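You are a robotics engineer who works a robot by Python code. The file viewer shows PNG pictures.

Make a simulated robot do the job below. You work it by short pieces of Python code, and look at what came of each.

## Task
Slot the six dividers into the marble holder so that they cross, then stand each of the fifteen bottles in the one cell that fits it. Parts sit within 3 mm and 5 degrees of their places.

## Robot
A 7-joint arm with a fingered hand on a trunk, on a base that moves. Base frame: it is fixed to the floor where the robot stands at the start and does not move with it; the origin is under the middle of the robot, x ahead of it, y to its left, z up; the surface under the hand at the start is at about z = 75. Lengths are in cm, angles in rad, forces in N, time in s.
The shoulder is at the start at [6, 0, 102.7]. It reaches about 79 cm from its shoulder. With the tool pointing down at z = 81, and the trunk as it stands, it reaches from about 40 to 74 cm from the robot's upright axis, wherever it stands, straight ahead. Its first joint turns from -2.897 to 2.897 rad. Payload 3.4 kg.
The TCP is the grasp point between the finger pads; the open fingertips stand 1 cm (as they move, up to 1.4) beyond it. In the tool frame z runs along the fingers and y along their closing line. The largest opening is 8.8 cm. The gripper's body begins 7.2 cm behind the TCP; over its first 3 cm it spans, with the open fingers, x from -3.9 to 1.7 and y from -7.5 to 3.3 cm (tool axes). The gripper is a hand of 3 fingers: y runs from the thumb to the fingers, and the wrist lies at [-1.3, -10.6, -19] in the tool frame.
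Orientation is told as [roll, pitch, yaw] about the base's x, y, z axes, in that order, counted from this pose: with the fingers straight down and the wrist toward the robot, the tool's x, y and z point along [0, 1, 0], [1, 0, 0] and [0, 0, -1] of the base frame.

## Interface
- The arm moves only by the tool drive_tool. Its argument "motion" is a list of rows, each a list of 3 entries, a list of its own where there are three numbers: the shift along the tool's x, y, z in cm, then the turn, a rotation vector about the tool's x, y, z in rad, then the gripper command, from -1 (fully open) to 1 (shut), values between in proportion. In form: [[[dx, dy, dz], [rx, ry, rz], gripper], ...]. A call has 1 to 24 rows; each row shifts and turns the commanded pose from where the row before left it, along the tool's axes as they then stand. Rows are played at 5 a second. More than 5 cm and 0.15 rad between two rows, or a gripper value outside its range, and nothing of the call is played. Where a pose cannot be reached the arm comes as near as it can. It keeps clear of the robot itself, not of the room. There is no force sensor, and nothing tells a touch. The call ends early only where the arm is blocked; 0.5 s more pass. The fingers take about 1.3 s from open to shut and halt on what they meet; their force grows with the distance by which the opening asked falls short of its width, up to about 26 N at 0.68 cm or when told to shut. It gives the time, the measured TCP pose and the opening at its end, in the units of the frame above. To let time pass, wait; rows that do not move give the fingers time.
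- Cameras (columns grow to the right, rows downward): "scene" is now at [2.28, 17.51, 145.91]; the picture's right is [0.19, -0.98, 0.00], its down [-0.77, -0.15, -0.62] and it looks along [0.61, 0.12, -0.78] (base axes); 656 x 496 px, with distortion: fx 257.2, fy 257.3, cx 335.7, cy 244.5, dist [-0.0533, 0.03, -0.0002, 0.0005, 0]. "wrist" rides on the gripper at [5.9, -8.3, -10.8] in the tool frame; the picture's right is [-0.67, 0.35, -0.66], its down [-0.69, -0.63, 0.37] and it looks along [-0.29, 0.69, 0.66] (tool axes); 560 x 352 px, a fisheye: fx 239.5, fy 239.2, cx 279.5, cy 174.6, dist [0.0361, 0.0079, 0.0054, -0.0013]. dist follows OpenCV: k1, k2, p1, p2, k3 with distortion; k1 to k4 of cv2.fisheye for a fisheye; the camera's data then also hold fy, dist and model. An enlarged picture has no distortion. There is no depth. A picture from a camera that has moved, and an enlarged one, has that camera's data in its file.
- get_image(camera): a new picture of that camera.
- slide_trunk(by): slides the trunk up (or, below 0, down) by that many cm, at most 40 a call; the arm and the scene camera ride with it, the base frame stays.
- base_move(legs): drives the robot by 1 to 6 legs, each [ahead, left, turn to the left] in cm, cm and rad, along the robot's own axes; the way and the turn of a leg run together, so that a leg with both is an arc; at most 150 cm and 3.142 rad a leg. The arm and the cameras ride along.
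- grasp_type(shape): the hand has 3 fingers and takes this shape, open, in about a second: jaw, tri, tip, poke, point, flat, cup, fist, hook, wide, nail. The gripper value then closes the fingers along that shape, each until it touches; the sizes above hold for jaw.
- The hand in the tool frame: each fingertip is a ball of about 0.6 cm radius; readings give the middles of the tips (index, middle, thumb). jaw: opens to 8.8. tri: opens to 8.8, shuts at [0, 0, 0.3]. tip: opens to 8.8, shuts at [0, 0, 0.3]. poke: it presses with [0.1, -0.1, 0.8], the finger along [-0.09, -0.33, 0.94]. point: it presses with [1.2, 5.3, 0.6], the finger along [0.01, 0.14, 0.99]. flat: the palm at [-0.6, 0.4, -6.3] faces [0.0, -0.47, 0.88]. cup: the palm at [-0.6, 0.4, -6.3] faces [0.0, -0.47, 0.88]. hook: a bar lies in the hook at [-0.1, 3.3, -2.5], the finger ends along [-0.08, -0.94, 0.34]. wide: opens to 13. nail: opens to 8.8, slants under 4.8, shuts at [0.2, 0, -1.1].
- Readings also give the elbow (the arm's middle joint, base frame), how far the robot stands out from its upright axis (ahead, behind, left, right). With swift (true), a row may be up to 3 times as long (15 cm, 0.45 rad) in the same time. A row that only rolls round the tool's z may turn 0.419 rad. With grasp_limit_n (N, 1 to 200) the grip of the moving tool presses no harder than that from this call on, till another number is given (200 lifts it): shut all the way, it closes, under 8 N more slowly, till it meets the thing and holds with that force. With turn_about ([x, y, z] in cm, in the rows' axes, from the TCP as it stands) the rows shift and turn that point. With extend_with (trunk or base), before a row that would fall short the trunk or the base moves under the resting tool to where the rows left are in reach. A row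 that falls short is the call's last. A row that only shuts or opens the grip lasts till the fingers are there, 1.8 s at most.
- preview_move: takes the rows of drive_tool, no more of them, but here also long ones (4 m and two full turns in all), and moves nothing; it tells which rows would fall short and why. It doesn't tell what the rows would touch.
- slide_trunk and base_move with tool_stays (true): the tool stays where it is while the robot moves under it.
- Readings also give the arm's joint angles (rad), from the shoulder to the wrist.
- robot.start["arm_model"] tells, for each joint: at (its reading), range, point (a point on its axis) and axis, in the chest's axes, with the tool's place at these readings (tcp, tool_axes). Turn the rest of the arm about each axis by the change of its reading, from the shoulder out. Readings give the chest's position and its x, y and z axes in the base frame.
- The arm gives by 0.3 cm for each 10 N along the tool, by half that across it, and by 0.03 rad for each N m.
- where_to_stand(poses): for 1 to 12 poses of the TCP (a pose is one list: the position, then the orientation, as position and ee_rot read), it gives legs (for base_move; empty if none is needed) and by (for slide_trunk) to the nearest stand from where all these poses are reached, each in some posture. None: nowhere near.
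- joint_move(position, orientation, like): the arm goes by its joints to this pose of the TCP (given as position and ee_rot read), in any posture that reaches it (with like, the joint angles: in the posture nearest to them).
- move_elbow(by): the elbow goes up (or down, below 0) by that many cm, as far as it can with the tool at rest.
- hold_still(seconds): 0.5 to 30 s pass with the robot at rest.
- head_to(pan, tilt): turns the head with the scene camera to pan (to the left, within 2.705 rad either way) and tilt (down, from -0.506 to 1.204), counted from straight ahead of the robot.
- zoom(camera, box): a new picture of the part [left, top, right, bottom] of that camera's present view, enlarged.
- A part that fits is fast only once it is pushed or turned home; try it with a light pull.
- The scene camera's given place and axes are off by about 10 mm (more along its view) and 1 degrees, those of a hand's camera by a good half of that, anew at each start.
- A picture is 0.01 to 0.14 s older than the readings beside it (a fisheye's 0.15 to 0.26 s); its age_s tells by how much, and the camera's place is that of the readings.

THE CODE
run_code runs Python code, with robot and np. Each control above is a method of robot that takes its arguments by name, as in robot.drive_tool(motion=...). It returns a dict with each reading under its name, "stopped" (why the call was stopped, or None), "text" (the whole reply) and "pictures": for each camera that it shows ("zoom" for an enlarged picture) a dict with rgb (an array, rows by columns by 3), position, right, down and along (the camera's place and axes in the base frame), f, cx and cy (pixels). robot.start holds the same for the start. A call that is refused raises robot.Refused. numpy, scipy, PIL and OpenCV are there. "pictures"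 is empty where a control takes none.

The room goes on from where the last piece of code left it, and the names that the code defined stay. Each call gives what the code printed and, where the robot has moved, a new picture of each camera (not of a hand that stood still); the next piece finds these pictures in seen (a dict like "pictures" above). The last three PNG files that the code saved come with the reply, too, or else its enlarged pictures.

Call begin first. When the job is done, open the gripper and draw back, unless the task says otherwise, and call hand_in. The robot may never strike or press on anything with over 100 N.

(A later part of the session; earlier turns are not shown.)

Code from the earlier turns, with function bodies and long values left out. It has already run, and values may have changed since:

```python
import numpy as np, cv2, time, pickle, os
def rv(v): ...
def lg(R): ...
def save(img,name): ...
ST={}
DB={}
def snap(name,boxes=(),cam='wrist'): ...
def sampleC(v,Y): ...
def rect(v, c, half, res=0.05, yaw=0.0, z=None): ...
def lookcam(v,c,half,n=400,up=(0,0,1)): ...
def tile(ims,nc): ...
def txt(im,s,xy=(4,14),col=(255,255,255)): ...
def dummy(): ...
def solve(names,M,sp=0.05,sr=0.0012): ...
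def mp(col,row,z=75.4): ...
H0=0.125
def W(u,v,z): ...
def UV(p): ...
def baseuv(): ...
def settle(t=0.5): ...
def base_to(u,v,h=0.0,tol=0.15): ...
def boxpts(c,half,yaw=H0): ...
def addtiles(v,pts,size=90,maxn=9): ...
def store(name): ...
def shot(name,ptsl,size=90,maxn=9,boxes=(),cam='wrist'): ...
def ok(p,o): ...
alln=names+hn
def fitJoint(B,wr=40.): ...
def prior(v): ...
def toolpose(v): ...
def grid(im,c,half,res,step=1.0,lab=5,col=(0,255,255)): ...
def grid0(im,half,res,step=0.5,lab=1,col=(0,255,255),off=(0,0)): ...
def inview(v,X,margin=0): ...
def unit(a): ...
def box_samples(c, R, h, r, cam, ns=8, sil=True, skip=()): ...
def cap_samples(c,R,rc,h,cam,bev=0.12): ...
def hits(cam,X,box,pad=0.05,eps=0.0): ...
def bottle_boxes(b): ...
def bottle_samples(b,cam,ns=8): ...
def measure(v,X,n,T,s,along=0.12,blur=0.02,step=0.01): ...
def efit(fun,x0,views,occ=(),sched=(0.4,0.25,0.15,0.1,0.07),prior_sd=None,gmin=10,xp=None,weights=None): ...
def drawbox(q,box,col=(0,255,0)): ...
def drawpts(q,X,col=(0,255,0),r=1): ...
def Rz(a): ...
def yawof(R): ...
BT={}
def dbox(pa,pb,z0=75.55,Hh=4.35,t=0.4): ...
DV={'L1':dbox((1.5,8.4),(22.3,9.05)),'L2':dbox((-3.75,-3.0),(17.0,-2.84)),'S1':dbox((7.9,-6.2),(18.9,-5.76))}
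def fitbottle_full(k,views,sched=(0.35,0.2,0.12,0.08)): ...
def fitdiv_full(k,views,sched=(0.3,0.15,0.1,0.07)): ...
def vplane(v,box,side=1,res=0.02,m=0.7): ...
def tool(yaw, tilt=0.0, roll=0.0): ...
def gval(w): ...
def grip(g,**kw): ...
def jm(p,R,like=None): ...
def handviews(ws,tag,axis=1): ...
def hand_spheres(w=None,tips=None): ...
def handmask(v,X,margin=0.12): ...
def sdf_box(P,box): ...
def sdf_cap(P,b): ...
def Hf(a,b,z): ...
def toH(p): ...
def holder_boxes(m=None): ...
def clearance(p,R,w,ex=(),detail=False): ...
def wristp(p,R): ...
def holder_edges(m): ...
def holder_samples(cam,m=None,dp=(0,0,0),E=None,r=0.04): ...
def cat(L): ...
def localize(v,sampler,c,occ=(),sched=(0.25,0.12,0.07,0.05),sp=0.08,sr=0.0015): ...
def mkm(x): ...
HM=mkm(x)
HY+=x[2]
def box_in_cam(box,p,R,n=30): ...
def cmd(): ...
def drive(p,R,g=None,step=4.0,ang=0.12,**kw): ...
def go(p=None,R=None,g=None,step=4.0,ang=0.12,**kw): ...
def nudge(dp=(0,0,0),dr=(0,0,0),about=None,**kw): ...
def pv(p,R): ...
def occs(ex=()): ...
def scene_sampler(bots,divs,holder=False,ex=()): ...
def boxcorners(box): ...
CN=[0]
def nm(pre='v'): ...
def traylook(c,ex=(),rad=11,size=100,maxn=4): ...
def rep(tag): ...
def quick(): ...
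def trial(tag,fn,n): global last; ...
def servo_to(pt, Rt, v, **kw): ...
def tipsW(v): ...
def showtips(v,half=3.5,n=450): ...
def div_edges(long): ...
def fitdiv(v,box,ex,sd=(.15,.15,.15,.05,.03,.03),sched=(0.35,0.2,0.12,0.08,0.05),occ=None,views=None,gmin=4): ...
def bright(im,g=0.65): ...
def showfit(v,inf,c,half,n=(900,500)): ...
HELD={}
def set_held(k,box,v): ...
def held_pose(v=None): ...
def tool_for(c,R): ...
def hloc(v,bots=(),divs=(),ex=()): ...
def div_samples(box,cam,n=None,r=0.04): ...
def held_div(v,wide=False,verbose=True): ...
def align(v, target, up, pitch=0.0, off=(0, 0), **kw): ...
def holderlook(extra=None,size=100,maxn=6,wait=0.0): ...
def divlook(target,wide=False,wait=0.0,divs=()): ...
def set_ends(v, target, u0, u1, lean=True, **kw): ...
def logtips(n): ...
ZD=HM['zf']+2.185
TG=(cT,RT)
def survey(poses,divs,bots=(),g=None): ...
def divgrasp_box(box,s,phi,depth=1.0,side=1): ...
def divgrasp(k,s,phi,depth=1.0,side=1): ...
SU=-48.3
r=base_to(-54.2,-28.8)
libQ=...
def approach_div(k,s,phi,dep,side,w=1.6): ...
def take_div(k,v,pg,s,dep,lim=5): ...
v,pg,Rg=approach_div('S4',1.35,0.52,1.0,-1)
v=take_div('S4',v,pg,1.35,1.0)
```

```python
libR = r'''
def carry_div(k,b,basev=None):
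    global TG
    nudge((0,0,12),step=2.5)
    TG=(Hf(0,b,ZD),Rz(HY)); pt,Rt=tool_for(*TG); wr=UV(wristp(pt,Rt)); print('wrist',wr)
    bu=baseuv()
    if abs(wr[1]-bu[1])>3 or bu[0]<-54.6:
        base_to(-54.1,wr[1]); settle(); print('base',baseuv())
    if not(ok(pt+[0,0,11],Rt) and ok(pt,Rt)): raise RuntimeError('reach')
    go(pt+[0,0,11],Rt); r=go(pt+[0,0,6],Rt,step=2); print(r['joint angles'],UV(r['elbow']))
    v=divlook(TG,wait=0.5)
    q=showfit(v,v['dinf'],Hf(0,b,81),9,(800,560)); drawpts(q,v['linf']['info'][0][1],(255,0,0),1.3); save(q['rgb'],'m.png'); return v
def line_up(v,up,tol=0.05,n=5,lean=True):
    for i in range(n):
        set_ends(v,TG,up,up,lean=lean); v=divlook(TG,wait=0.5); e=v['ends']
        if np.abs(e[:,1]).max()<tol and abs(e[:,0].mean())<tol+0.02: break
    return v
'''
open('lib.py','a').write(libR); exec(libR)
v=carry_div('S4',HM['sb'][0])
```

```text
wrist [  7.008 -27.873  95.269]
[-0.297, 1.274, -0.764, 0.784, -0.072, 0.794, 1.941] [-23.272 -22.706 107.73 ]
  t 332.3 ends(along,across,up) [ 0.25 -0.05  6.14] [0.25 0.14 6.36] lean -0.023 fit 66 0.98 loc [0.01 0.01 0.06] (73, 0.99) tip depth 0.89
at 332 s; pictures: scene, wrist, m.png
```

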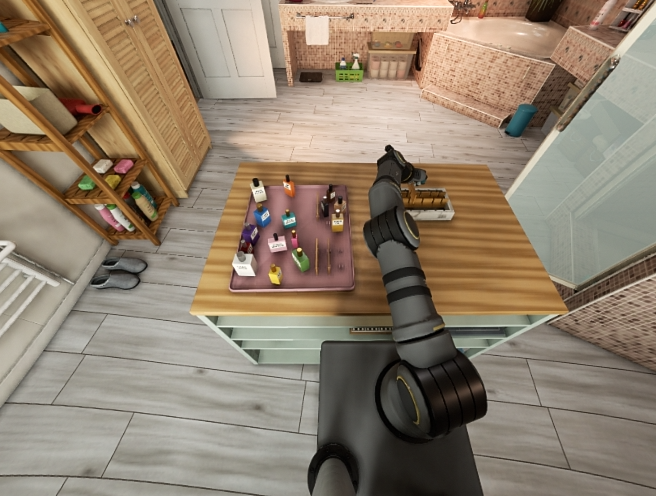

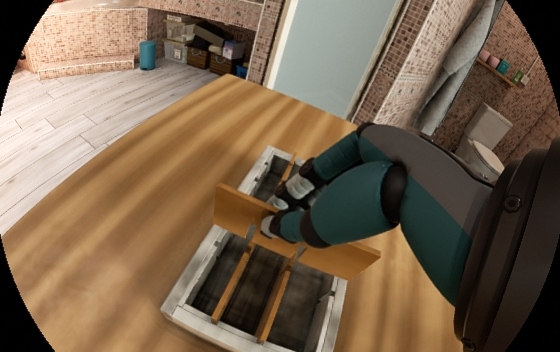

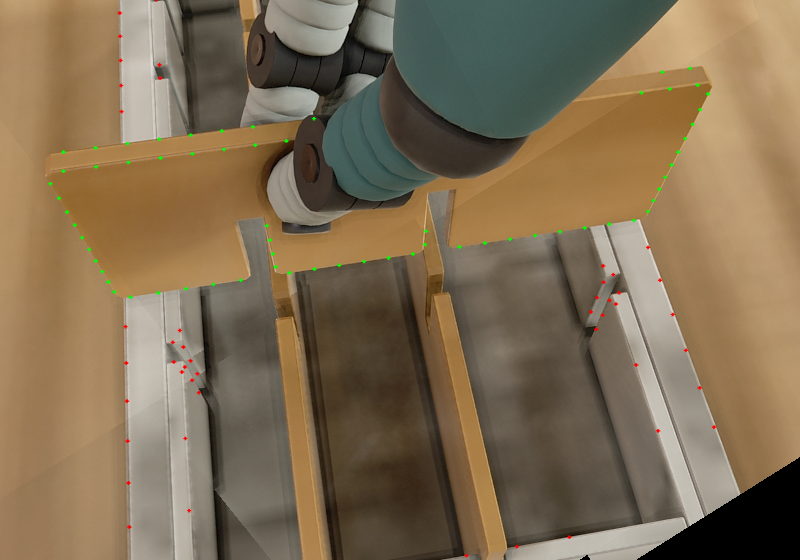

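```python
v=line_up(v,4.65,0.07,3)
set_ends(v,TG,3.2,3.2); v=divlook(TG,wait=0.5)
if v['ends'][:,2].max()<3.6:
    e=v['ends']
    if not(np.abs(e[:,1]).max()<0.05 and abs(e[:,0].mean())<0.07): v=line_up(v,3.12,0.05,5)
    set_ends(v,TG,2.5,2.5,lean=False); v=divlook(TG,wait=0.5)
dummy()
```

```text
t 333.5 ends(along,across,up) [-0.03 -0.02  4.66] [-0.03  0.14  4.67] lean 0.002 fit 66 1.0 loc [-0.04 -0.07  0.04] (79, 1.0) tip depth 0.88
  t 334.7 ends(along,across,up) [0.01 0.01 4.57] [0.01 0.01 4.59] lean 0.002 fit 66 1.0 loc [ 0.02 -0.01  0.04] (76, 1.0) tip depth 0.89
  t 335.8 ends(along,across,up) [-0.09 -0.04  3.21] [-0.09 -0.05  3.22] lean 0.002 fit 63 1.0 loc [-0.03 -0.09  0.03] (85, 1.0) tip depth 0.89
  t 336.8 ends(along,across,up) [-0.05 -0.04  3.16] [-0.05 -0.03  3.18] lean -0.006 fit 64 1.0 loc [ 0.06 -0.06 -0.03] (85, 1.0) tip depth 0.89
  off command by [0.05  0.096 0.438] [-0.002 -0.003  0.003]
  t 338.1 ends(along,across,up) [0.04 0.16 2.94] [ 0.03 -0.18  2.92] lean -0.021 fit 61 1.0 loc [ 0.01 -0.02 -0.01] (80, 1.0) tip depth 1.12
at 338 s; pictures: scene, wrist, dummy.png
```

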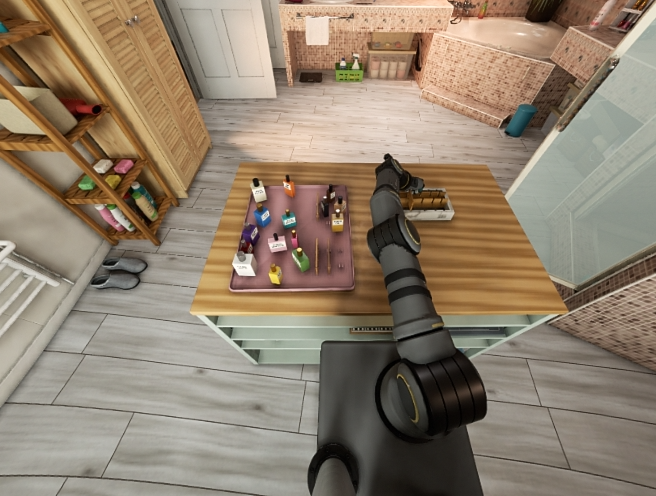

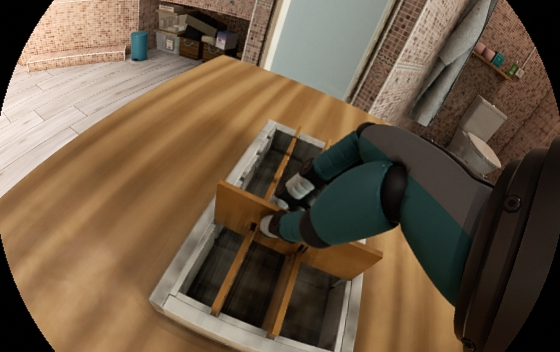

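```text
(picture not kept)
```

```python
libS = r'''
def aligned(e,tol): return np.abs(e[:,1]).max()<tol and abs(e[:,0].mean())<tol+0.02
def enter(v,level,tries=4,tol=0.045,over=0.17,under=0.33):
    # take the held divider past an entry at height `level` above the seat
    for t in range(tries):
        for i in range(6):
            e=v['ends']
            if e[:,2].max()<level-0.2: return v,True
            if aligned(e,tol+0.005*i) and e[:,2].max()<level+over+0.15 and e[:,2].min()>level+0.03: break
            set_ends(v,TG,level+over,level+over,lean=abs(lg(TG[1].T@DV[HELD['k']][1])[0])>0.015); v=divlook(TG,wait=0.5)
        set_ends(v,TG,level-under,level-under,lean=False); v=divlook(TG,wait=0.5)
        if v['ends'][:,2].max()<level-0.15: return v,True
        print('  caught, easing up'); nudge((0,0,0.4)); v=divlook(TG,wait=0.5)
    return v,False
'''
open('lib.py','a').write(libS); exec(libS)
nudge((0,0,0.5)); v=divlook(TG,wait=0.5)
v,done=enter(v,2.93,3); print(done); dummy()
```

```text
t 339.1 ends(along,across,up) [0.07 0.09 2.95] [ 0.07 -0.04  2.98] lean -0.009 fit 63 1.0 loc [0.01 0.02 0.  ] (76, 1.0) tip depth 1.06
  t 340.3 ends(along,across,up) [-0.05 -0.05  3.33] [-0.05 -0.02  3.05] lean -0.017 fit 63 1.0 loc [-0.01 -0.06  0.03] (82, 1.0) tip depth 1.04
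  t 341.5 ends(along,across,up) [-0.14  0.01  3.05] [-0.14  0.04  3.08] lean 0.004 fit 63 0.98 loc [-0.01 -0.01  0.02] (92, 1.0) tip depth 1.04
  t 342.6 ends(along,across,up) [ 0.06 -0.06  3.09] [ 0.06 -0.02  3.08] lean 0.005 fit 63 0.98 loc [ 0.1  -0.01 -0.05] (87, 1.0) tip depth 1.04
  t 343.9 ends(along,across,up) [ 0.01 -0.    2.65] [ 0.   -0.05  2.64] lean 0.004 fit 61 1.0 loc [ 0.03 -0.07  0.02] (87, 0.97) tip depth 1.03
True
at 344 s; pictures: scene, wrist, dummy.png
```

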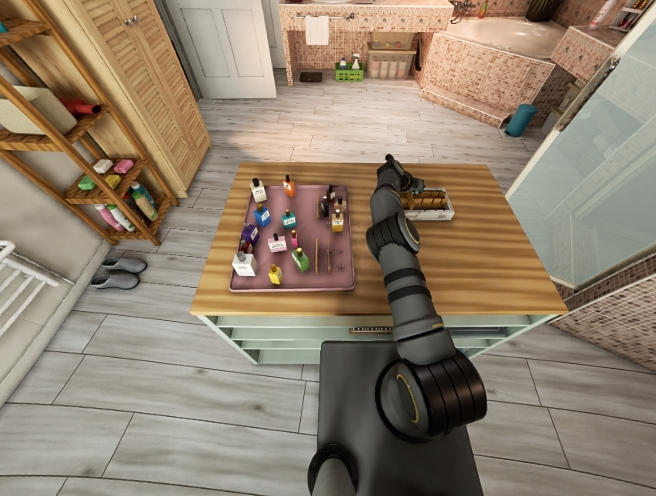

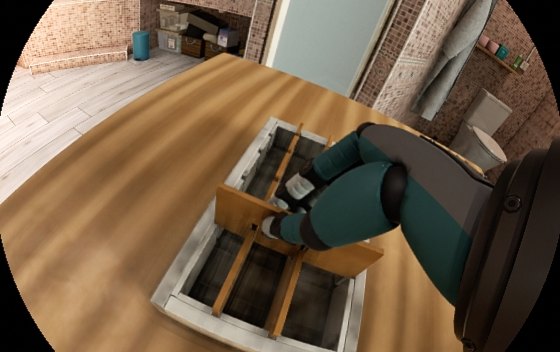

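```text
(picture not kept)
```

```python
set_ends(v,TG,1.85,1.85,lean=False); v=divlook(TG,wait=0.5)
if v['ends'][:,2].max()<2.02:
    set_ends(v,TG,0.6,0.6,lean=False); v=divlook(TG,wait=0.5)
    print([clearance(*toolpose(v),w,['S4'],True)[:2] for w in (0,0.9)])
dummy()
```

```text
t 345.2 ends(along,across,up) [-0.05 -0.06  1.84] [-0.05 -0.05  1.83] lean 0.004 fit 56 1.0 loc [-0.04 -0.12  0.09] (93, 1.0) tip depth 1.04
  t 346.5 ends(along,across,up) [ 0.04 -0.07  0.35] [ 0.04 -0.05  0.77] lean -0.015 fit 52 1.0 loc [ 0.02 -0.05  0.01] (98, 0.99) tip depth 1.04
[[('L2', 0.03), ('L1', 0.09)], [('L2', 0.05), ('L1', 0.08)]]
at 347 s; pictures: scene, wrist, dummy.png
```

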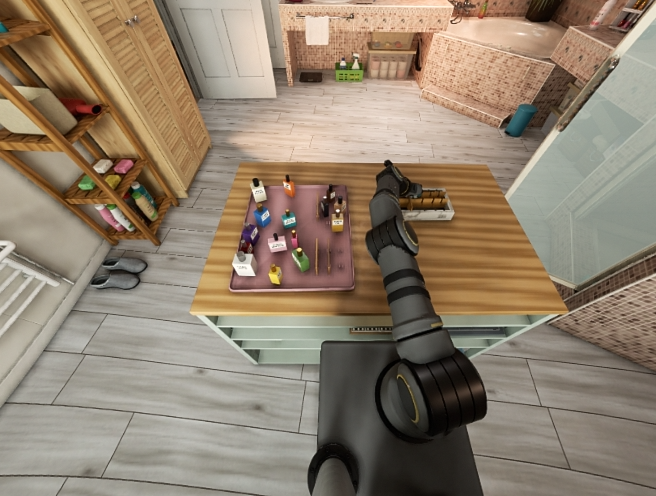

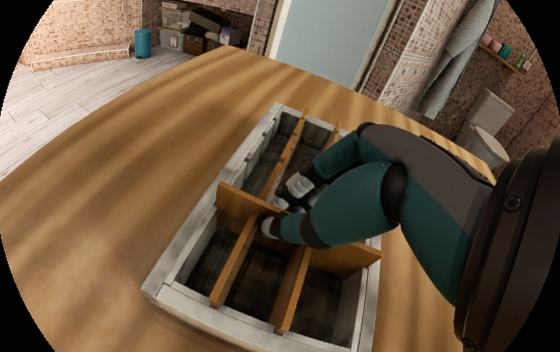

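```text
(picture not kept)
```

```python
r=grip(gval(1.0)); print(r['fingertips'])
DV['S4']=(TG[0],TG[1],DV['S4'][2]); HELD.clear()
nudge((0,0,3),step=1.5); nudge((0,0,4))
v=holderlook(wait=0.5); hloc(v); print(v['loc'])
libT = r'''
def seatcheck(v,k):
    c,R,h=DV[k]; best=None
    for dz in (0,0.4):
        o=fitdiv(v,(c+[0,0,dz],R,h),k,sched=(0.4,0.25,0.12,0.07,0.05),sd=(.07,.05,.4,.02,.04,.008))
        if best is None or o[1]['n']*o[1]['inl']>best[1]['n']*best[1]['inl']: best=o
    bx,inf,x=best; ends=np.array([bx[0]+s*h[0]*bx[1][:,0]+h[2]*bx[1][:,2] for s in(-1,1)])
    print(k,'top corners',toH(ends[0]),toH(ends[1]),inf['n'],round(inf['inl'],2)); return bx,inf
'''
open('lib.py','a').write(libT); exec(libT)
bx,inf=seatcheck(v,'S4'); save(showfit(v,inf,bx[0],9,(800,560))['rgb'],'m.png')
```

```text
[[0.47, 1.31, 0.39], [-0.89, 1.08, 0.3], [-0.08, -1.2, 0.19]]
(array([-0.012, -0.025, -0.042, -0.   ,  0.   ,  0.001]), 75, 0.99)
S4 top corners [-5.555  4.293 80.679] [ 5.605  4.287 80.655] 74 0.97
at 350 s; pictures: scene, wrist, m.png
```

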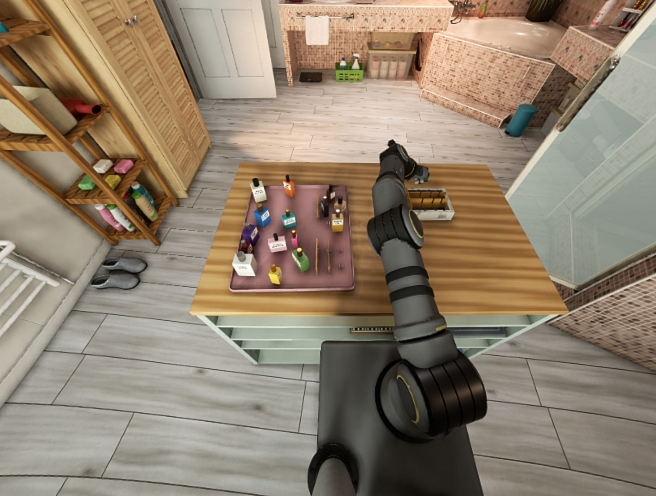

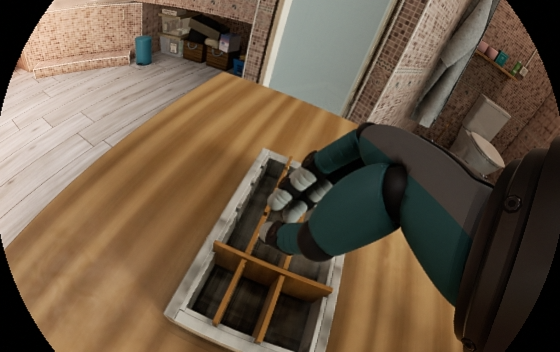

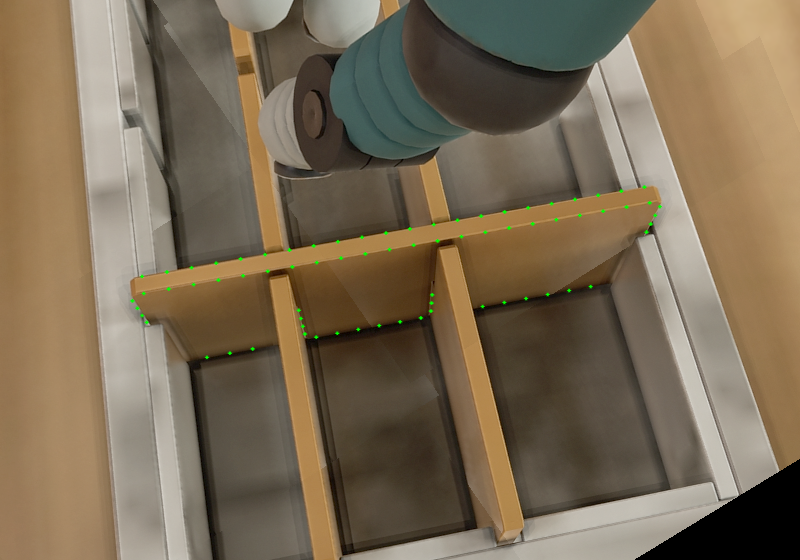

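```python
nudge((0,0,6))
v,pg,Rg=approach_div('S3',1.3,0.52,0.95,-1)
v=take_div('S3',v,pg,1.3,0.95,lim=4)
```

```text
clear [('S2', 0.74), ('table', 2.27), ('fig', 3.39), ('fig_body', 3.44)]
[-1.485, 0.862, -0.942, 1.78, -0.182, 0.874, 2.564] [-43.747  -7.504 117.83 ] 1.62
(array([ 0.077, -0.058, -0.041, -0.   , -0.   ,  0.   ]), 215, 0.9488372093023256) tips
 [[ 1.877 -1.42   4.13 ]
 [ 0.686 -1.397  3.272]
 [ 1.322  1.507  3.823]]
fit [-0.    -0.008 -0.023  0.002  0.001 -0.001] 63 0.9523809523809523
err [-0.045  0.153 -0.001]
err [-0.03  -0.051 -0.089]
0.0 [[0.47, 0.22, 0.35], [-1.01, 0.5, 0.3], [0.04, -0.98, 0.37]]
  held change [ 0.041  0.071 -0.131] [-23. -38. 109.] n 61 1.0
[[0.3, 0.26, 0.41], [-0.98, 0.5, 0.48], [-0.09, -0.87, 0.29]]
at 364 s; pictures: scene, wrist, m.png
```

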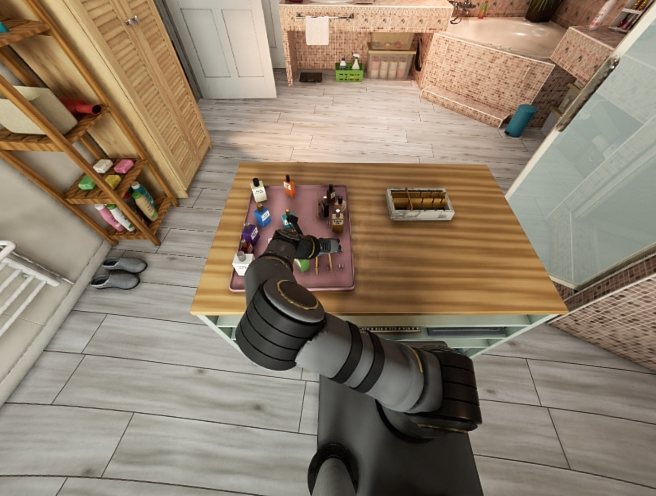

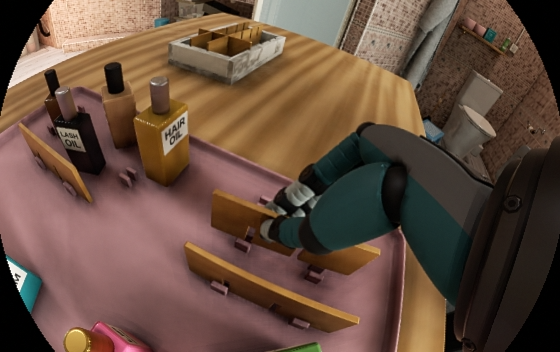

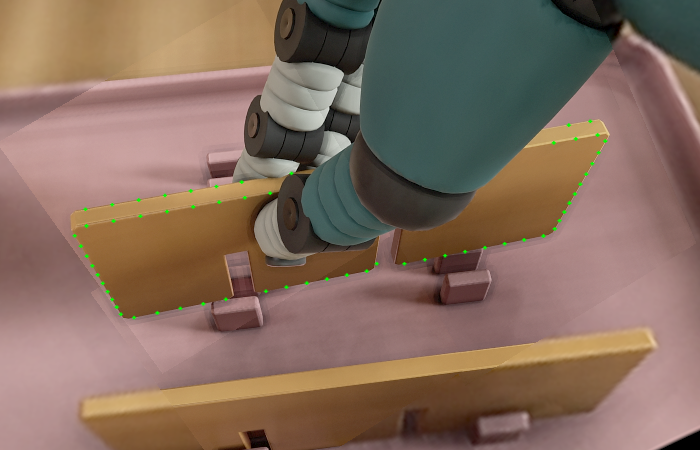

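```python
try:
    v=carry_div('S3',HM['sb'][1])
except RuntimeError as e: print(e)
```

```text
wrist [  8.585 -33.557  96.536]
base [-54.288 -33.644  -0.011]
[-0.215, 1.333, -0.716, 0.565, -0.017, 0.986, 1.951] [-22.491 -30.605 106.44 ]
  t 373.3 ends(along,across,up) [-0.11  0.41  6.39] [-0.11  0.28  6.05] lean 0.034 fit 64 0.95 loc [ 0.05 -0.11  0.01] (53, 0.98) tip depth 0.88
at 373 s; pictures: scene, wrist, m.png
```

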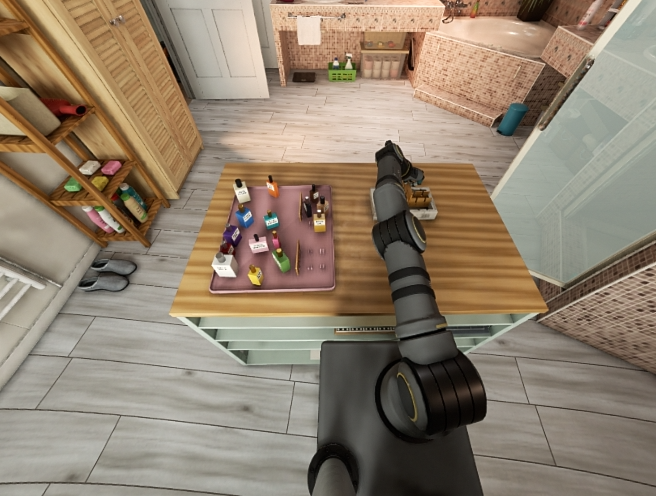

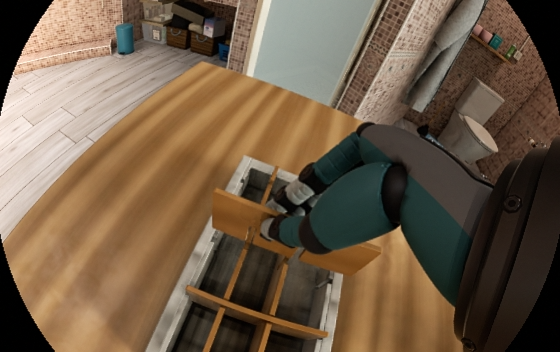

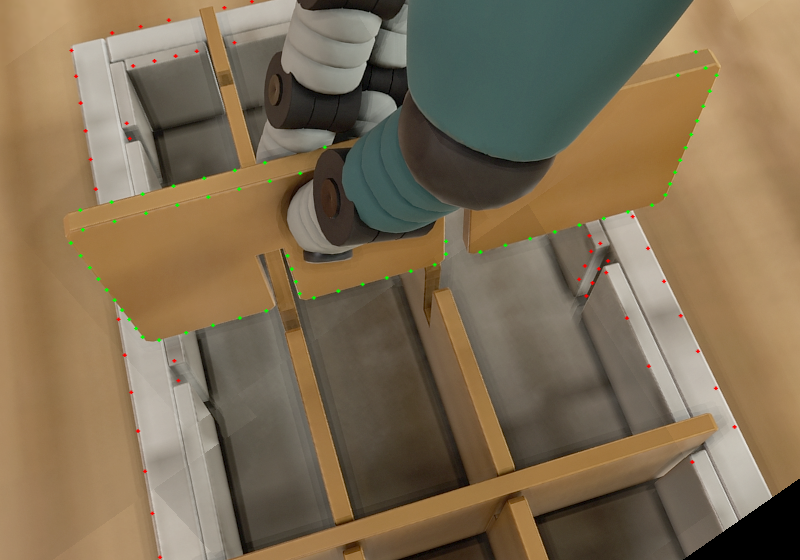

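```python
libU = r'''
def insert_short(v,last=0.7):
    v=line_up(v,4.65,0.08,4)
    set_ends(v,TG,3.15,3.15); v=divlook(TG,wait=0.5)
    if v['ends'][:,2].max()>3.7: nudge((0,0,0.8)); return v,False
    v,done=enter(v,2.93,3)
    if not done: return v,False
    set_ends(v,TG,1.85,1.85,lean=False); v=divlook(TG,wait=0.5)
    if v['ends'][:,2].mean()>2.03: return v,False
    set_ends(v,TG,last,last,lean=False); v=divlook(TG,wait=0.5)
    print([clearance(*toolpose(v),w,[HELD['k']],True)[:3] for w in (0,0.9)])
    return v,v['ends'][:,2].max()<last+0.4
def release_div(w=0.95):
    k=HELD['k']; r=grip(gval(w)); print(r['fingertips'])
    DV[k]=(TG[0],TG[1],DV[k][2]); HELD.clear()
    nudge((0,0,3),step=1.5); nudge((0,0,4))
    v=holderlook(wait=0.5); hloc(v); bx,inf=seatcheck(v,k); save(showfit(v,inf,bx[0],9,(600,420))['rgb'],'m.png')
'''
open('lib.py','a').write(libU); exec(libU)
v,done=insert_short(v); print(done); dummy()
```

```text
t 374.5 ends(along,across,up) [-0.04  0.04  4.72] [-0.04  0.    4.7 ] lean 0.004 fit 64 0.97 loc [ 0.03 -0.08 -0.02] (68, 0.97) tip depth 0.90
  t 375.6 ends(along,across,up) [ 0.14 -0.09  2.87] [ 0.13 -0.04  3.2 ] lean -0.007 fit 60 1.0 loc [ 0.02 -0.05 -0.01] (70, 0.94) tip depth 0.80
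  t 376.8 ends(along,across,up) [ 0.06 -0.14  3.02] [0.06 0.04 3.19] lean -0.014 fit 59 1.0 loc [ 0.06 -0.   -0.07] (65, 0.98) tip depth 0.81
  t 378.0 ends(along,across,up) [-0.01  0.04  3.06] [-0.01  0.01  3.07] lean -0.006 fit 59 1.0 loc [ 0.04 -0.11  0.06] (59, 0.98) tip depth 0.81
  t 379.2 ends(along,across,up) [0.05 0.04 2.62] [ 0.05 -0.03  2.62] lean 0.002 fit 60 1.0 loc [0.12 0.   0.03] (60, 1.0) tip depth 0.81
  t 380.3 ends(along,across,up) [ 0.07 -0.07  1.71] [ 0.07 -0.07  1.75] lean 0.008 fit 55 1.0 loc [-0.08 -0.07  0.02] (61, 0.87) tip depth 0.83
  t 381.6 ends(along,across,up) [0.01 0.03 0.77] [0.01 0.04 0.83] lean 0.007 fit 50 1.0 loc [ 0.03 -0.06  0.02] (72, 0.93) tip depth 0.82
[[('L2', 0.17), ('L1', 0.22), ('S4', 2.99)], [('L1', 0.2), ('L2', 0.22), ('S4', 2.59)]]
True
at 382 s; pictures: scene, wrist, dummy.png
```

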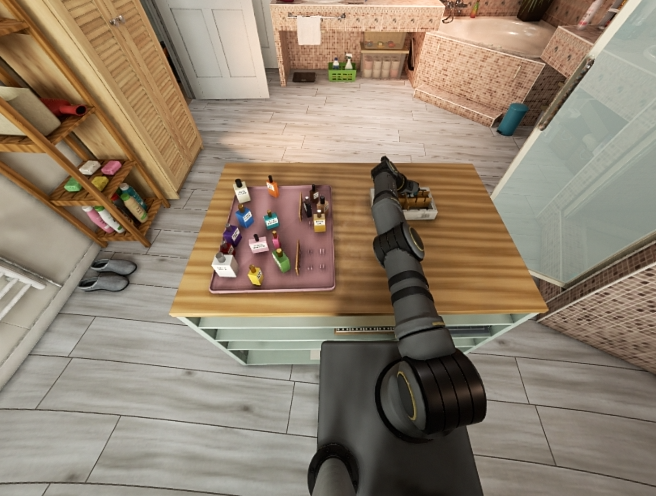

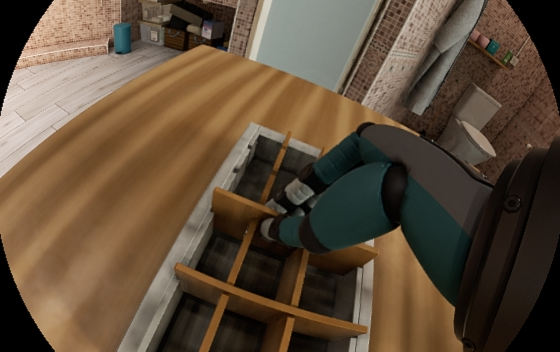

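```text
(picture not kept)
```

```python
set_ends(v,TG,0.6,0.6,lean=False); release_div()
nudge((0,0,6)); go(W(2,-30,95))
base_to(-54.6,-18); settle()
print([(s,clearance(*divgrasp('S2',s,0.55,0.9,-1),1.3,['S2'],True)[:2]) for s in (1.2,1.4)])
v,pg,Rg=approach_div('S2',1.35,0.55,0.9,-1,w=1.4)
```

```text
[[0.49, 1.1, 0.48], [-0.86, 1.09, 0.27], [0.0, -1.21, 0.27]]
S3 top corners [-5.539 -0.652 80.676] [ 5.62  -0.649 80.606] 70 0.93
[(1.2, [('fig', 0.52), ('fig_body', 0.66)]), (1.4, [('fig', 0.56), ('fig_body', 0.75)])]
clear [('fig', 0.53), ('fig_body', 0.7), ('table', 2.32), ('nailoil', 3.22)]
[-1.459, 0.773, -0.997, 1.991, -0.318, 0.675, 2.608] [-43.816   0.849 119.8  ] 1.47
(array([-0.029, -0.059, -0.039, -0.   ,  0.   , -0.   ]), 205, 0.9658536585365853) tips
 [[ 1.993 -1.024  4.128]
 [ 0.788 -1.015  3.587]
 [ 1.529  1.646  4.019]]
fit [-0.004 -0.018 -0.044  0.003  0.     0.001] 56 0.9285714285714286
at 395 s; pictures: scene, wrist, m.png
```

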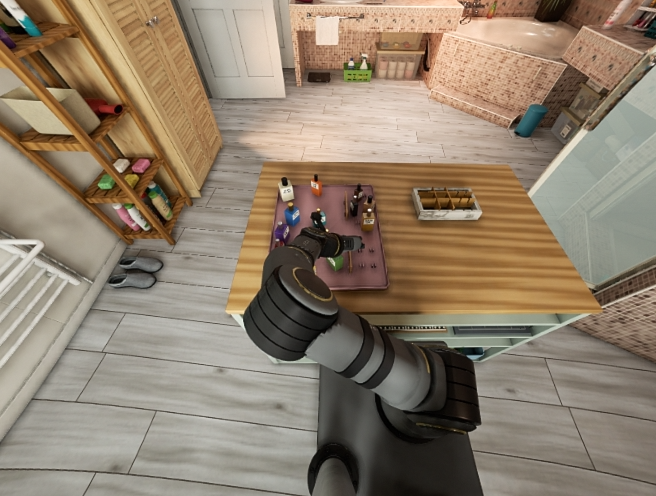

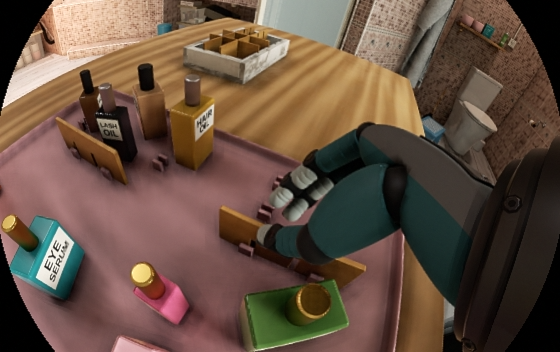

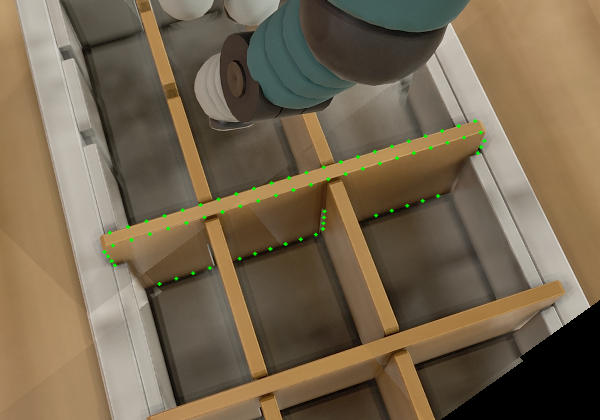

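```python
libV = r'''
EXTRA=np.array([[-1.3,-7,-13.5,4.5],[-1.3,-10.6,-19,5.0],[6.2,-9.0,-11.5,2.0],[-1.0,2,-7.5,1.5],[-1.3,0,-8.6,1.7],[-1.7,-2,-9.6,1.9],[-1.9,-4.5,-10.6,2.0]])
def fitb(views,b,ex,sd=(.2,.2,.05,.01,.01,.1),sched=(0.3,0.18,0.1,0.06),occ=None,gmin=6,ns=10):
    def mk(x):
        o=dict(b); R=rv(x[3:])@b['R']; mid=b['c']+b['R'][:,2]*b['H']; o['R']=R; o['c']=mid+x[:3]-R[:,2]*b['H']; return o
    occ=(occs(ex)+holder_boxes()) if occ is None else occ
    x,inf=efit(lambda x,cam,v:bottle_samples(mk(x),cam,ns),np.zeros(6),views,occ,sched,sd,gmin=gmin)
    return mk(x),inf,x
'''
open('lib.py','a').write(libV); exec(libV)
nudge(-0.3*DV['S2'][1][:,1]+[0,0,-0.3]); v=traylook(pg)
v=take_div('S2',v,pg,1.35,0.9,lim=4)
v=traylook(BT['fig']['c']+[0,0,3],ex=['S2','fig']); b,inf,x=fitb([v],BT['fig'],'fig'); print('fig moved',x,inf['n'],inf['inl'])
```

```text
err [-0.011  0.036  0.005]
0.04 [[0.59, 0.49, 0.44], [-0.9, 0.45, 0.33], [0.02, -0.87, 0.17]]
  held change [ 0.064  0.025 -0.064] [ 16. -28.  34.] n 66 0.98
[[0.59, 0.49, 0.44], [-0.9, 0.45, 0.33], [0.02, -0.87, 0.17]]
fig moved [-0.015  0.007  0.027  0.003  0.004 -0.009] 66 0.9696969696969697
at 403 s; pictures: scene, wrist, m.png
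```

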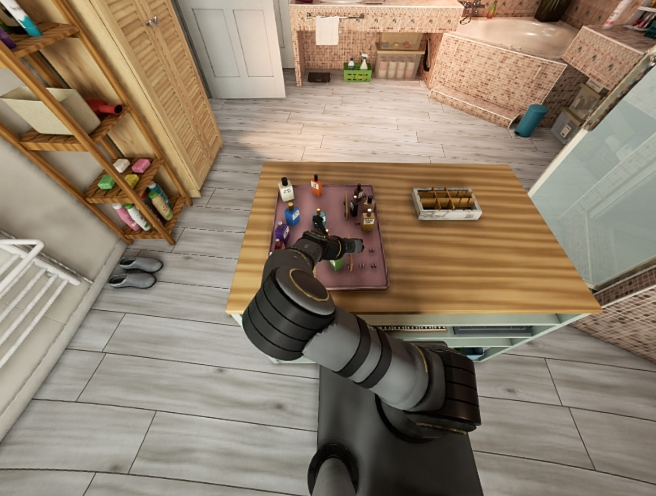

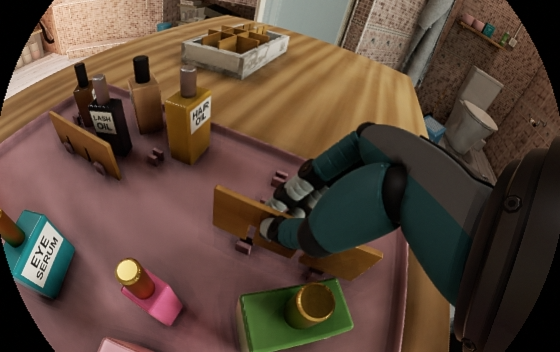

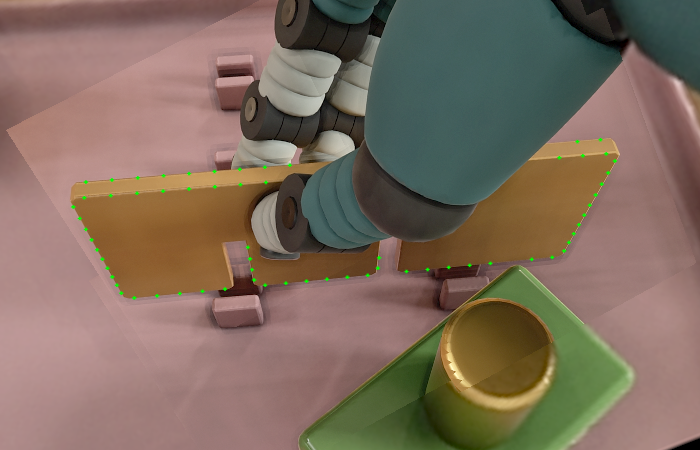

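```python
vv=DB[f'v{CN[0]-1}']
print([(z['position'].tolist(),z['age_s'],z['f']) for z in vv['zooms']],vv['full']['position'])
v=carry_div('S2',HM['sb'][2])
v,done=insert_short(v); print(done); dummy()
```

```text
[([63.8, 42.5, 93.19], 0.238, 1402.5), ([63.8, 42.5, 93.19], 0.238, 1331.0), ([63.8, 42.5, 93.19], 0.238, 1316.7), ([63.8, 42.5, 93.19], 0.238, 1239.3)] [63.8  42.5  93.19]
wrist [  7.194 -37.638  95.573]
base [-54.014 -37.559   0.007]
  off command by [0.358 0.295 0.031] [ 0.003 -0.     0.005]
[-0.265, 1.253, -0.689, 0.784, -0.113, 0.791, 1.963] [-22.607 -32.888 108.06 ]
  t 412.5 ends(along,across,up) [0.33 0.27 5.99] [0.33 0.4  6.11] lean 0.028 fit 67 1.0 loc [ 0.13 -0.06  0.03] (59, 1.0) tip depth 0.91
  t 413.7 ends(along,across,up) [-0.05 -0.02  4.66] [-0.05  0.01  4.69] lean 0.003 fit 67 0.99 loc [ 0.07 -0.09  0.02] (59, 0.97) tip depth 0.91
  t 415.0 ends(along,across,up) [-0.01 -0.04  3.03] [-0.01 -0.1   3.06] lean 0.004 fit 64 0.98 loc [ 0.03 -0.06  0.01] (63, 0.9) tip depth 0.92
  t 416.0 ends(along,across,up) [-0.03 -0.01  3.18] [-0.03  0.02  3.06] lean 0.003 fit 64 1.0 loc [ 0.02 -0.03  0.04] (63, 0.98) tip depth 0.91
  t 417.3 ends(along,across,up) [-0.04 -0.14  2.79] [-0.04 -0.07  2.46] lean 0.001 fit 63 1.0 loc [ 0.07 -0.08  0.02] (60, 0.88) tip depth 0.93
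  caught, easing up
  t 418.5 ends(along,across,up) [-0.03 -0.01  3.02] [-0.03  0.01  3.09] lean 0.005 fit 64 1.0 loc [ 0.02 -0.09  0.02] (62, 0.98) tip depth 0.91
  t 419.6 ends(along,across,up) [-0.03 -0.03  2.61] [-0.03 -0.11  2.59] lean 0.013 fit 61 1.0 loc [ 0.04  0.04 -0.03] (60, 0.87) tip depth 0.91
  t 420.8 ends(along,across,up) [ 0.02 -0.05  1.74] [ 0.02 -0.    1.76] lean 0.004 fit 58 1.0 loc [ 0.01 -0.09  0.09] (60, 0.87) tip depth 0.92
  t 421.9 ends(along,across,up) [ 0.08 -0.1   0.92] [ 0.07 -0.02  0.99] lean -0.007 fit 54 1.0 loc [-0.02 -0.02  0.  ] (67, 0.91) tip depth 0.90
[[('L2', 0.13), ('L1', 0.36), ('S3', 2.16)], [('L2', 0.16), ('L1', 0.36), ('S3', 1.75)]]
True
at 422 s; pictures: scene, wrist, m.png, dummy.png
```

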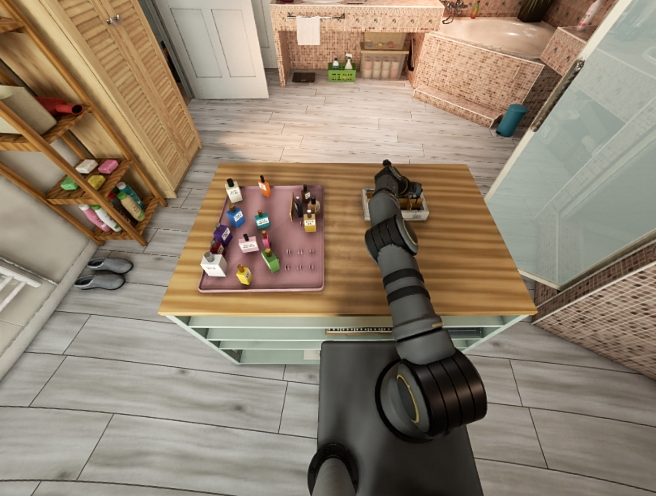

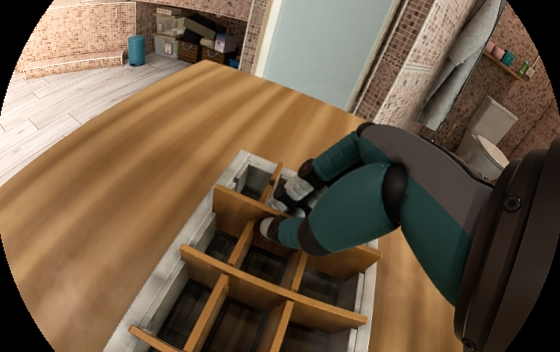

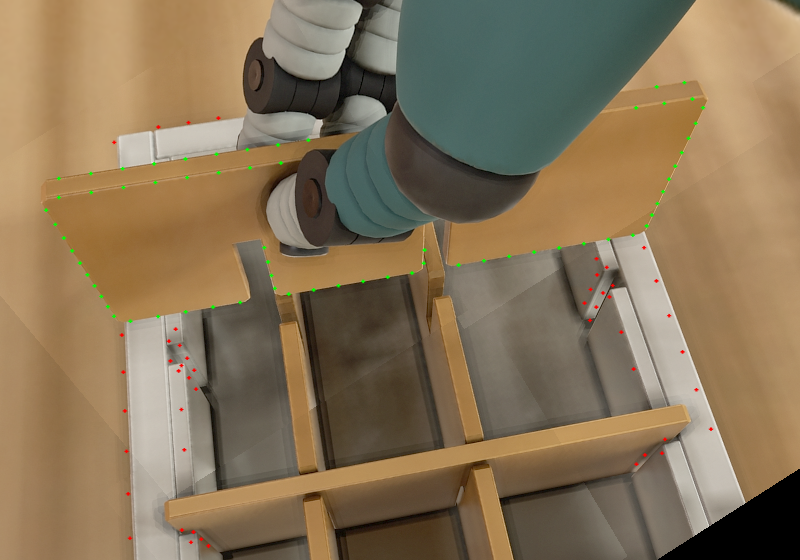

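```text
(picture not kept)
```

```python
set_ends(v,TG,0.7,0.7,lean=False); release_div()
nudge((0,0,8)); go(W(2,-36,97),tool(0.2,0),gval(2.2))
libW = r'''
def capgrasp(b,Rt,depth=0.9):
    cc=b['c']+b['R'][:,2]*(b['H']+b['hc']-depth)
    return cc-Rt@np.array([-0.12,0.08,0.32])
def wopen(b): return 2*b['rc']+1.0
def reachu(p,R,su=-48.2): 
    wr=UV(wristp(p,R)); return float(np.hypot(wr[0]-su,wr[2]-102.7))
'''
open('lib.py','a').write(libW); exec(libW)
b=BT['lash']
for yaw in (-0.3,0,0.35,0.7):
    Rt=tool(yaw); p=capgrasp(b,Rt); print(yaw,round(reachu(p,Rt),1),clearance(p,Rt,wopen(b),['lash'],True))
r=base_to(-54.4,-18); print(baseuv()); settle()
```

```text
[[0.44, 1.06, 0.23], [-0.87, 1.02, 0.28], [-0.05, -1.09, 0.25]]
S2 top corners [-5.529 -4.672 80.577] [ 5.631 -4.662 80.58 ] 75 0.97
-0.3 49.3 [('lash_body', 1.05), ('skin_body', 2.52), ('skin', 2.77), ('S1', 3.03)]
0 49.2 [('lash_body', 0.98), ('skin_body', 2.98), ('brow', 3.13), ('S1', 3.25)]
0.35 50.2 [('lash_body', 1.02), ('S1', 2.9), ('skin_body', 2.92), ('brow', 3.54)]
0.7 52.4 [('lash_body', 1.03), ('skin_body', 2.4), ('S1', 2.71), ('skin', 3.03)]
[-54.139 -17.86   -0.004]
at 434 s; pictures: scene, wrist, m.png
```

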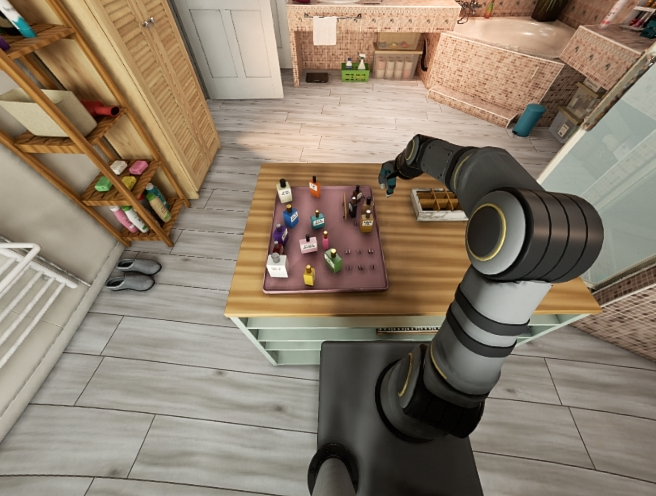

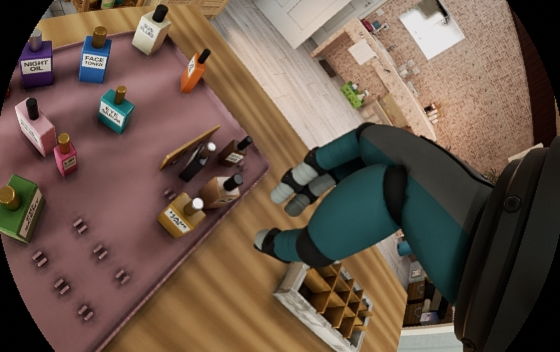

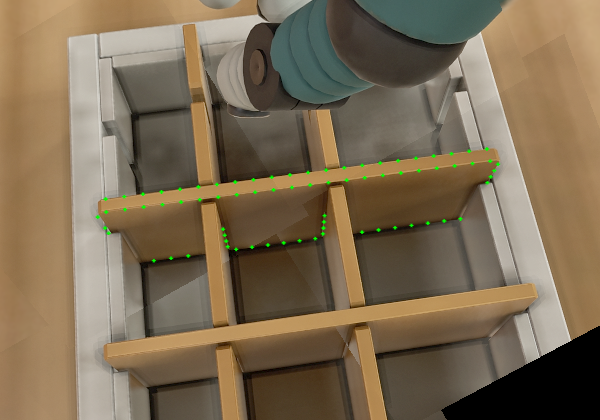

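```python
libX = r'''
BV={}
def bcorners(b):
    B1,B2=bottle_boxes(b); return np.vstack([boxcorners((B1[0],B1[1],np.array(B1[2])+0.3)),boxcorners((B2[0],B2[1],np.array(B2[2])+0.3))])
def bstr(b):
    return 'uv %s yaw %.1f L %.2f W %.2f H %.2f hc %.2f rc %.2f'%(UV(b['c']),np.degrees(yawof(b['R'])-H0)%180,b['L'],b['W'],b['H'],b['hc'],b['rc'])
def refit(k,views,sched=(0.15,0.1,0.06,0.05),sdp=.1):
    b=BT[k]
    def mk(x): 
        o=dict(b); o.update(c=x[:3].copy(),R=Rz(x[3]),L=x[4],W=x[5],H=x[6]-x[2],hc=x[7]-x[6],rc=x[8]); return o
    x0=np.r_[b['c'],yawof(b['R']),b['L'],b['W'],b['c'][2]+b['H'],b['c'][2]+b['H']+b['hc'],b['rc']]
    x,inf=efit(lambda x,cam,v:bottle_samples(mk(x),cam,10),x0,views,occs(k),sched,[sdp,sdp,.03,.05,.03,.03,.03,.03,.02],gmin=6)
    return mk(x),inf
def blook(k,rad=12):
    b=BT[k]; v=traylook(b['c']+[0,0,3],ex=[],rad=rad,size=110,maxn=4); addtiles(v,bcorners(b),100,2); return v
def approach_bottle(k,Rt,depth=0.9):
    b=BT[k]; w=wopen(b); pg=capgrasp(b,Rt,depth); print('clear',clearance(pg,Rt,w,[k],True))
    if not(ok(pg+[0,0,10],Rt) and ok(pg,Rt)): raise RuntimeError('reach')
    go(pg+[0,0,10],Rt,gval(w)); r=go(pg+[0,0,7],Rt); print(r['joint angles'],UV(r['elbow']),r['grip_width'])
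    v1=blook(k); servo_to(pg+[0,0,2.4],Rt,v1,step=2.5); v=blook(k)
    old=[DB[n] for n in alln if inview(DB[n],b['c']+[0,0,4],5)] if not b.get('moved') else BV.get(k,[])
    b2,inf=refit(k,[v1,v]+old); print(bstr(b)); print(bstr(b2),inf['n'],round(inf['inl'],2),'loc',v['loc'][1:]); BT[k]=b2
    return v,inf
def tiperr(v,b,depth):
    p,R=toolpose(v); T=np.array(v['read']['fingertips']); m=(T[:2].mean(0)+T[2])/2; m[0]=T[:2,0].mean()*0.7+T[2,0]*0.3
    cc=b['c']+b['R'][:,2]*(b['H']+b['hc']-depth); return cc-(p+R@(m+[0,0.08,0]))
def held_b(v=None):
    c,R=held_pose(v); o=dict(BT[HELD['k']]); o.update(c=c,R=R); return o
def held_bottle(v,verbose=True,sd=(.15,.15,.15,.08,.08,.15)):
    k=HELD['k']; b0=held_b(v); sc=lambda o:o[1]['n']*o[1]['inl']
    best=fitb([v],b0,k,sd=sd,sched=(0.2,0.12,0.08,0.05))
    if best[1]['inl']<0.9 or verbose:
        o=fitb([v],b0,k,sd=(.3,.3,.3,.15,.15,.3),sched=(0.7,0.5,0.3,0.18,0.1,0.07,0.05))
        if sc(o)>sc(best)*1.03: best=o
    b,inf,x=best; BT[k]=b; set_held(k,(b['c'],b['R']),v); v['binf']=inf
    if verbose: print('  held change',UV(b['c']+b['R'][:,2]*b['H'])-UV(b0['c']+b0['R'][:,2]*b0['H']),'rot',np.round(lg(b['R']@b0['R'].T)@Rz(H0)*1000),'n',inf['n'],round(inf['inl'],2),'sd',inf['sd'])
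    return b,inf
def hlook(wait=0.5,verbose=True):
    settle(wait); v=snap(nm()); addtiles(v,bcorners(held_b(v)),90,4); b,inf=held_bottle(v,verbose); return v
def take_bottle(k,v,depth=0.9,lim=6):
    b=BT[k]; nudge(tiperr(v,b,depth),step=1.3); v=blook(k); e=tiperr(v,b,depth); print('err',e)
    for i in range(3):
        if np.linalg.norm(e[:2])>0.1 or abs(e[2])>0.15: nudge(e); v=blook(k); e=tiperr(v,b,depth); print('err',e)
    set_held(k,(b['c'],b['R']),v); b['moved']=True
    o=fitb([v],b,k,sd=(.15,.15,.15,.08,.08,.15),sched=(0.12,0.08,0.05)); print('single-view bias',o[2],o[1]['n'],round(o[1]['inl'],2))
    r=grip(1.0,grasp_limit_n=lim); r=settle(1.0); print(r['grip_width'],r['fingertips'])
    v=hlook(); nudge((0,0,1.2),step=0.6); v=hlook(0.7); print(ST['r']['fingertips'])
    bb=BT[k]; save(showfit(v,v['binf'],bb['c']+[0,0,5],5,(450,520))['rgb'],'m.png'); return v
'''
open('lib.py','a').write(libX); exec(libX)
v,inf=approach_bottle('lash',tool(0.35))
save(showfit(v,inf,BT['lash']['c']+[0,0,5],6,(600,600))['rgb'],'m.png')
```

```text
clear [('lash_body', 1.02), ('S1', 2.9), ('skin_body', 2.92), ('brow', 3.54)]
[0.101, 0.794, 0.314, 1.216, -0.086, 0.525, -0.243] [-27.516 -19.018 118.46 ] 2.16
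uv [11.641 -8.753 75.499] yaw 21.5 L 2.99 W 1.74 H 5.96 hc 2.65 rc 0.62
uv [11.638 -8.753 75.498] yaw 21.4 L 2.99 W 1.74 H 5.96 hc 2.66 rc 0.62 533 0.91 loc (234, 0.9316239316239316)
at 438 s; pictures: scene, wrist, m.png
```

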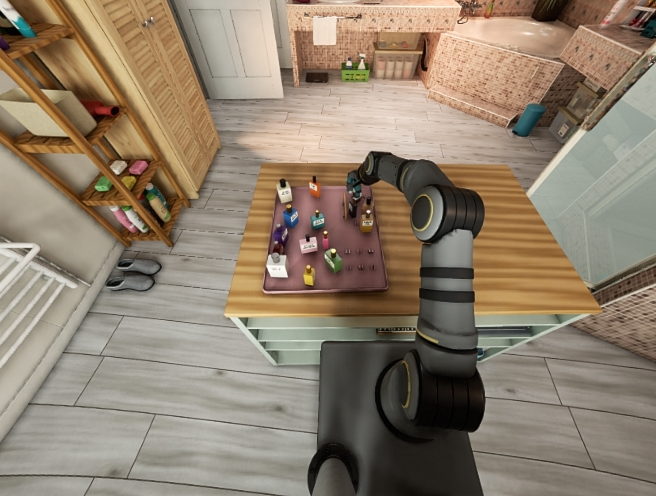

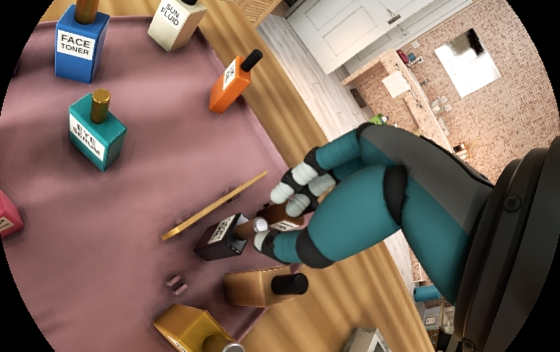

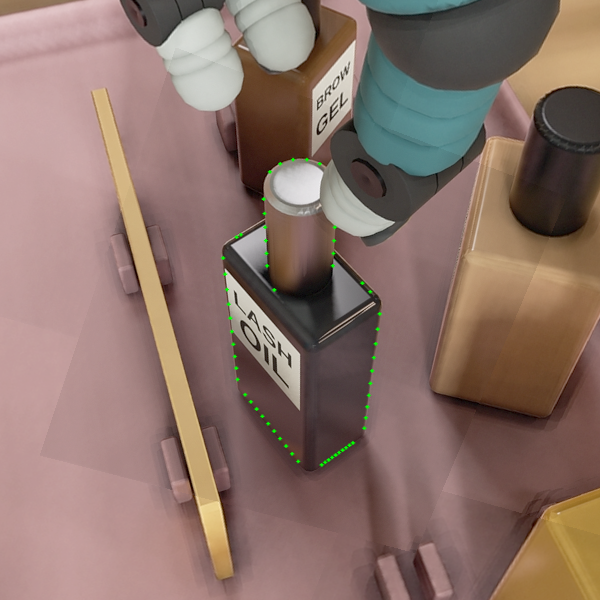

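```python
v=take_bottle('lash',v,0.9,5)
for i in range(2): v=hlook(3); print(ST['r']['fingertips'])
```

```text
err [ 0.121  0.077 -0.015]
err [-0.028  0.004  0.009]
single-view bias [-0.009  0.001 -0.003  0.002  0.002 -0.   ] 53 1.0
0.18 [[0.49, 0.35, 0.36], [-1.0, 0.8, 0.32], [-0.11, -1.14, 0.36]]
  held change [-0.039 -0.129  0.009] rot [ 0. 17.  6.] n 47 0.98 sd [0.09  0.028 0.102 0.006 0.01  0.021]
  held change [ 0.015 -0.062 -0.02 ] rot [-23. -21. -15.] n 49 0.98 sd [0.087 0.024 0.1   0.005 0.009 0.018]
[[0.5, 0.5, 0.43], [-0.89, 0.82, 0.3], [-0.11, -1.14, 0.36]]
  held change [ 0.037  0.    -0.004] rot [ 14.  16. -24.] n 49 0.98 sd [0.088 0.025 0.1   0.005 0.009 0.017]
[[0.5, 0.5, 0.43], [-1.07, 0.79, 0.36], [-0.05, -1.06, 0.26]]
  held change [ 0.001 -0.037 -0.002] rot [-5. 37. 25.] n 49 1.0 sd [0.088 0.025 0.099 0.005 0.01  0.017]
[[0.5, 0.5, 0.43], [-1.07, 0.79, 0.36], [-0.13, -0.99, 0.2]]
at 451 s; pictures: scene, wrist, m.png
```

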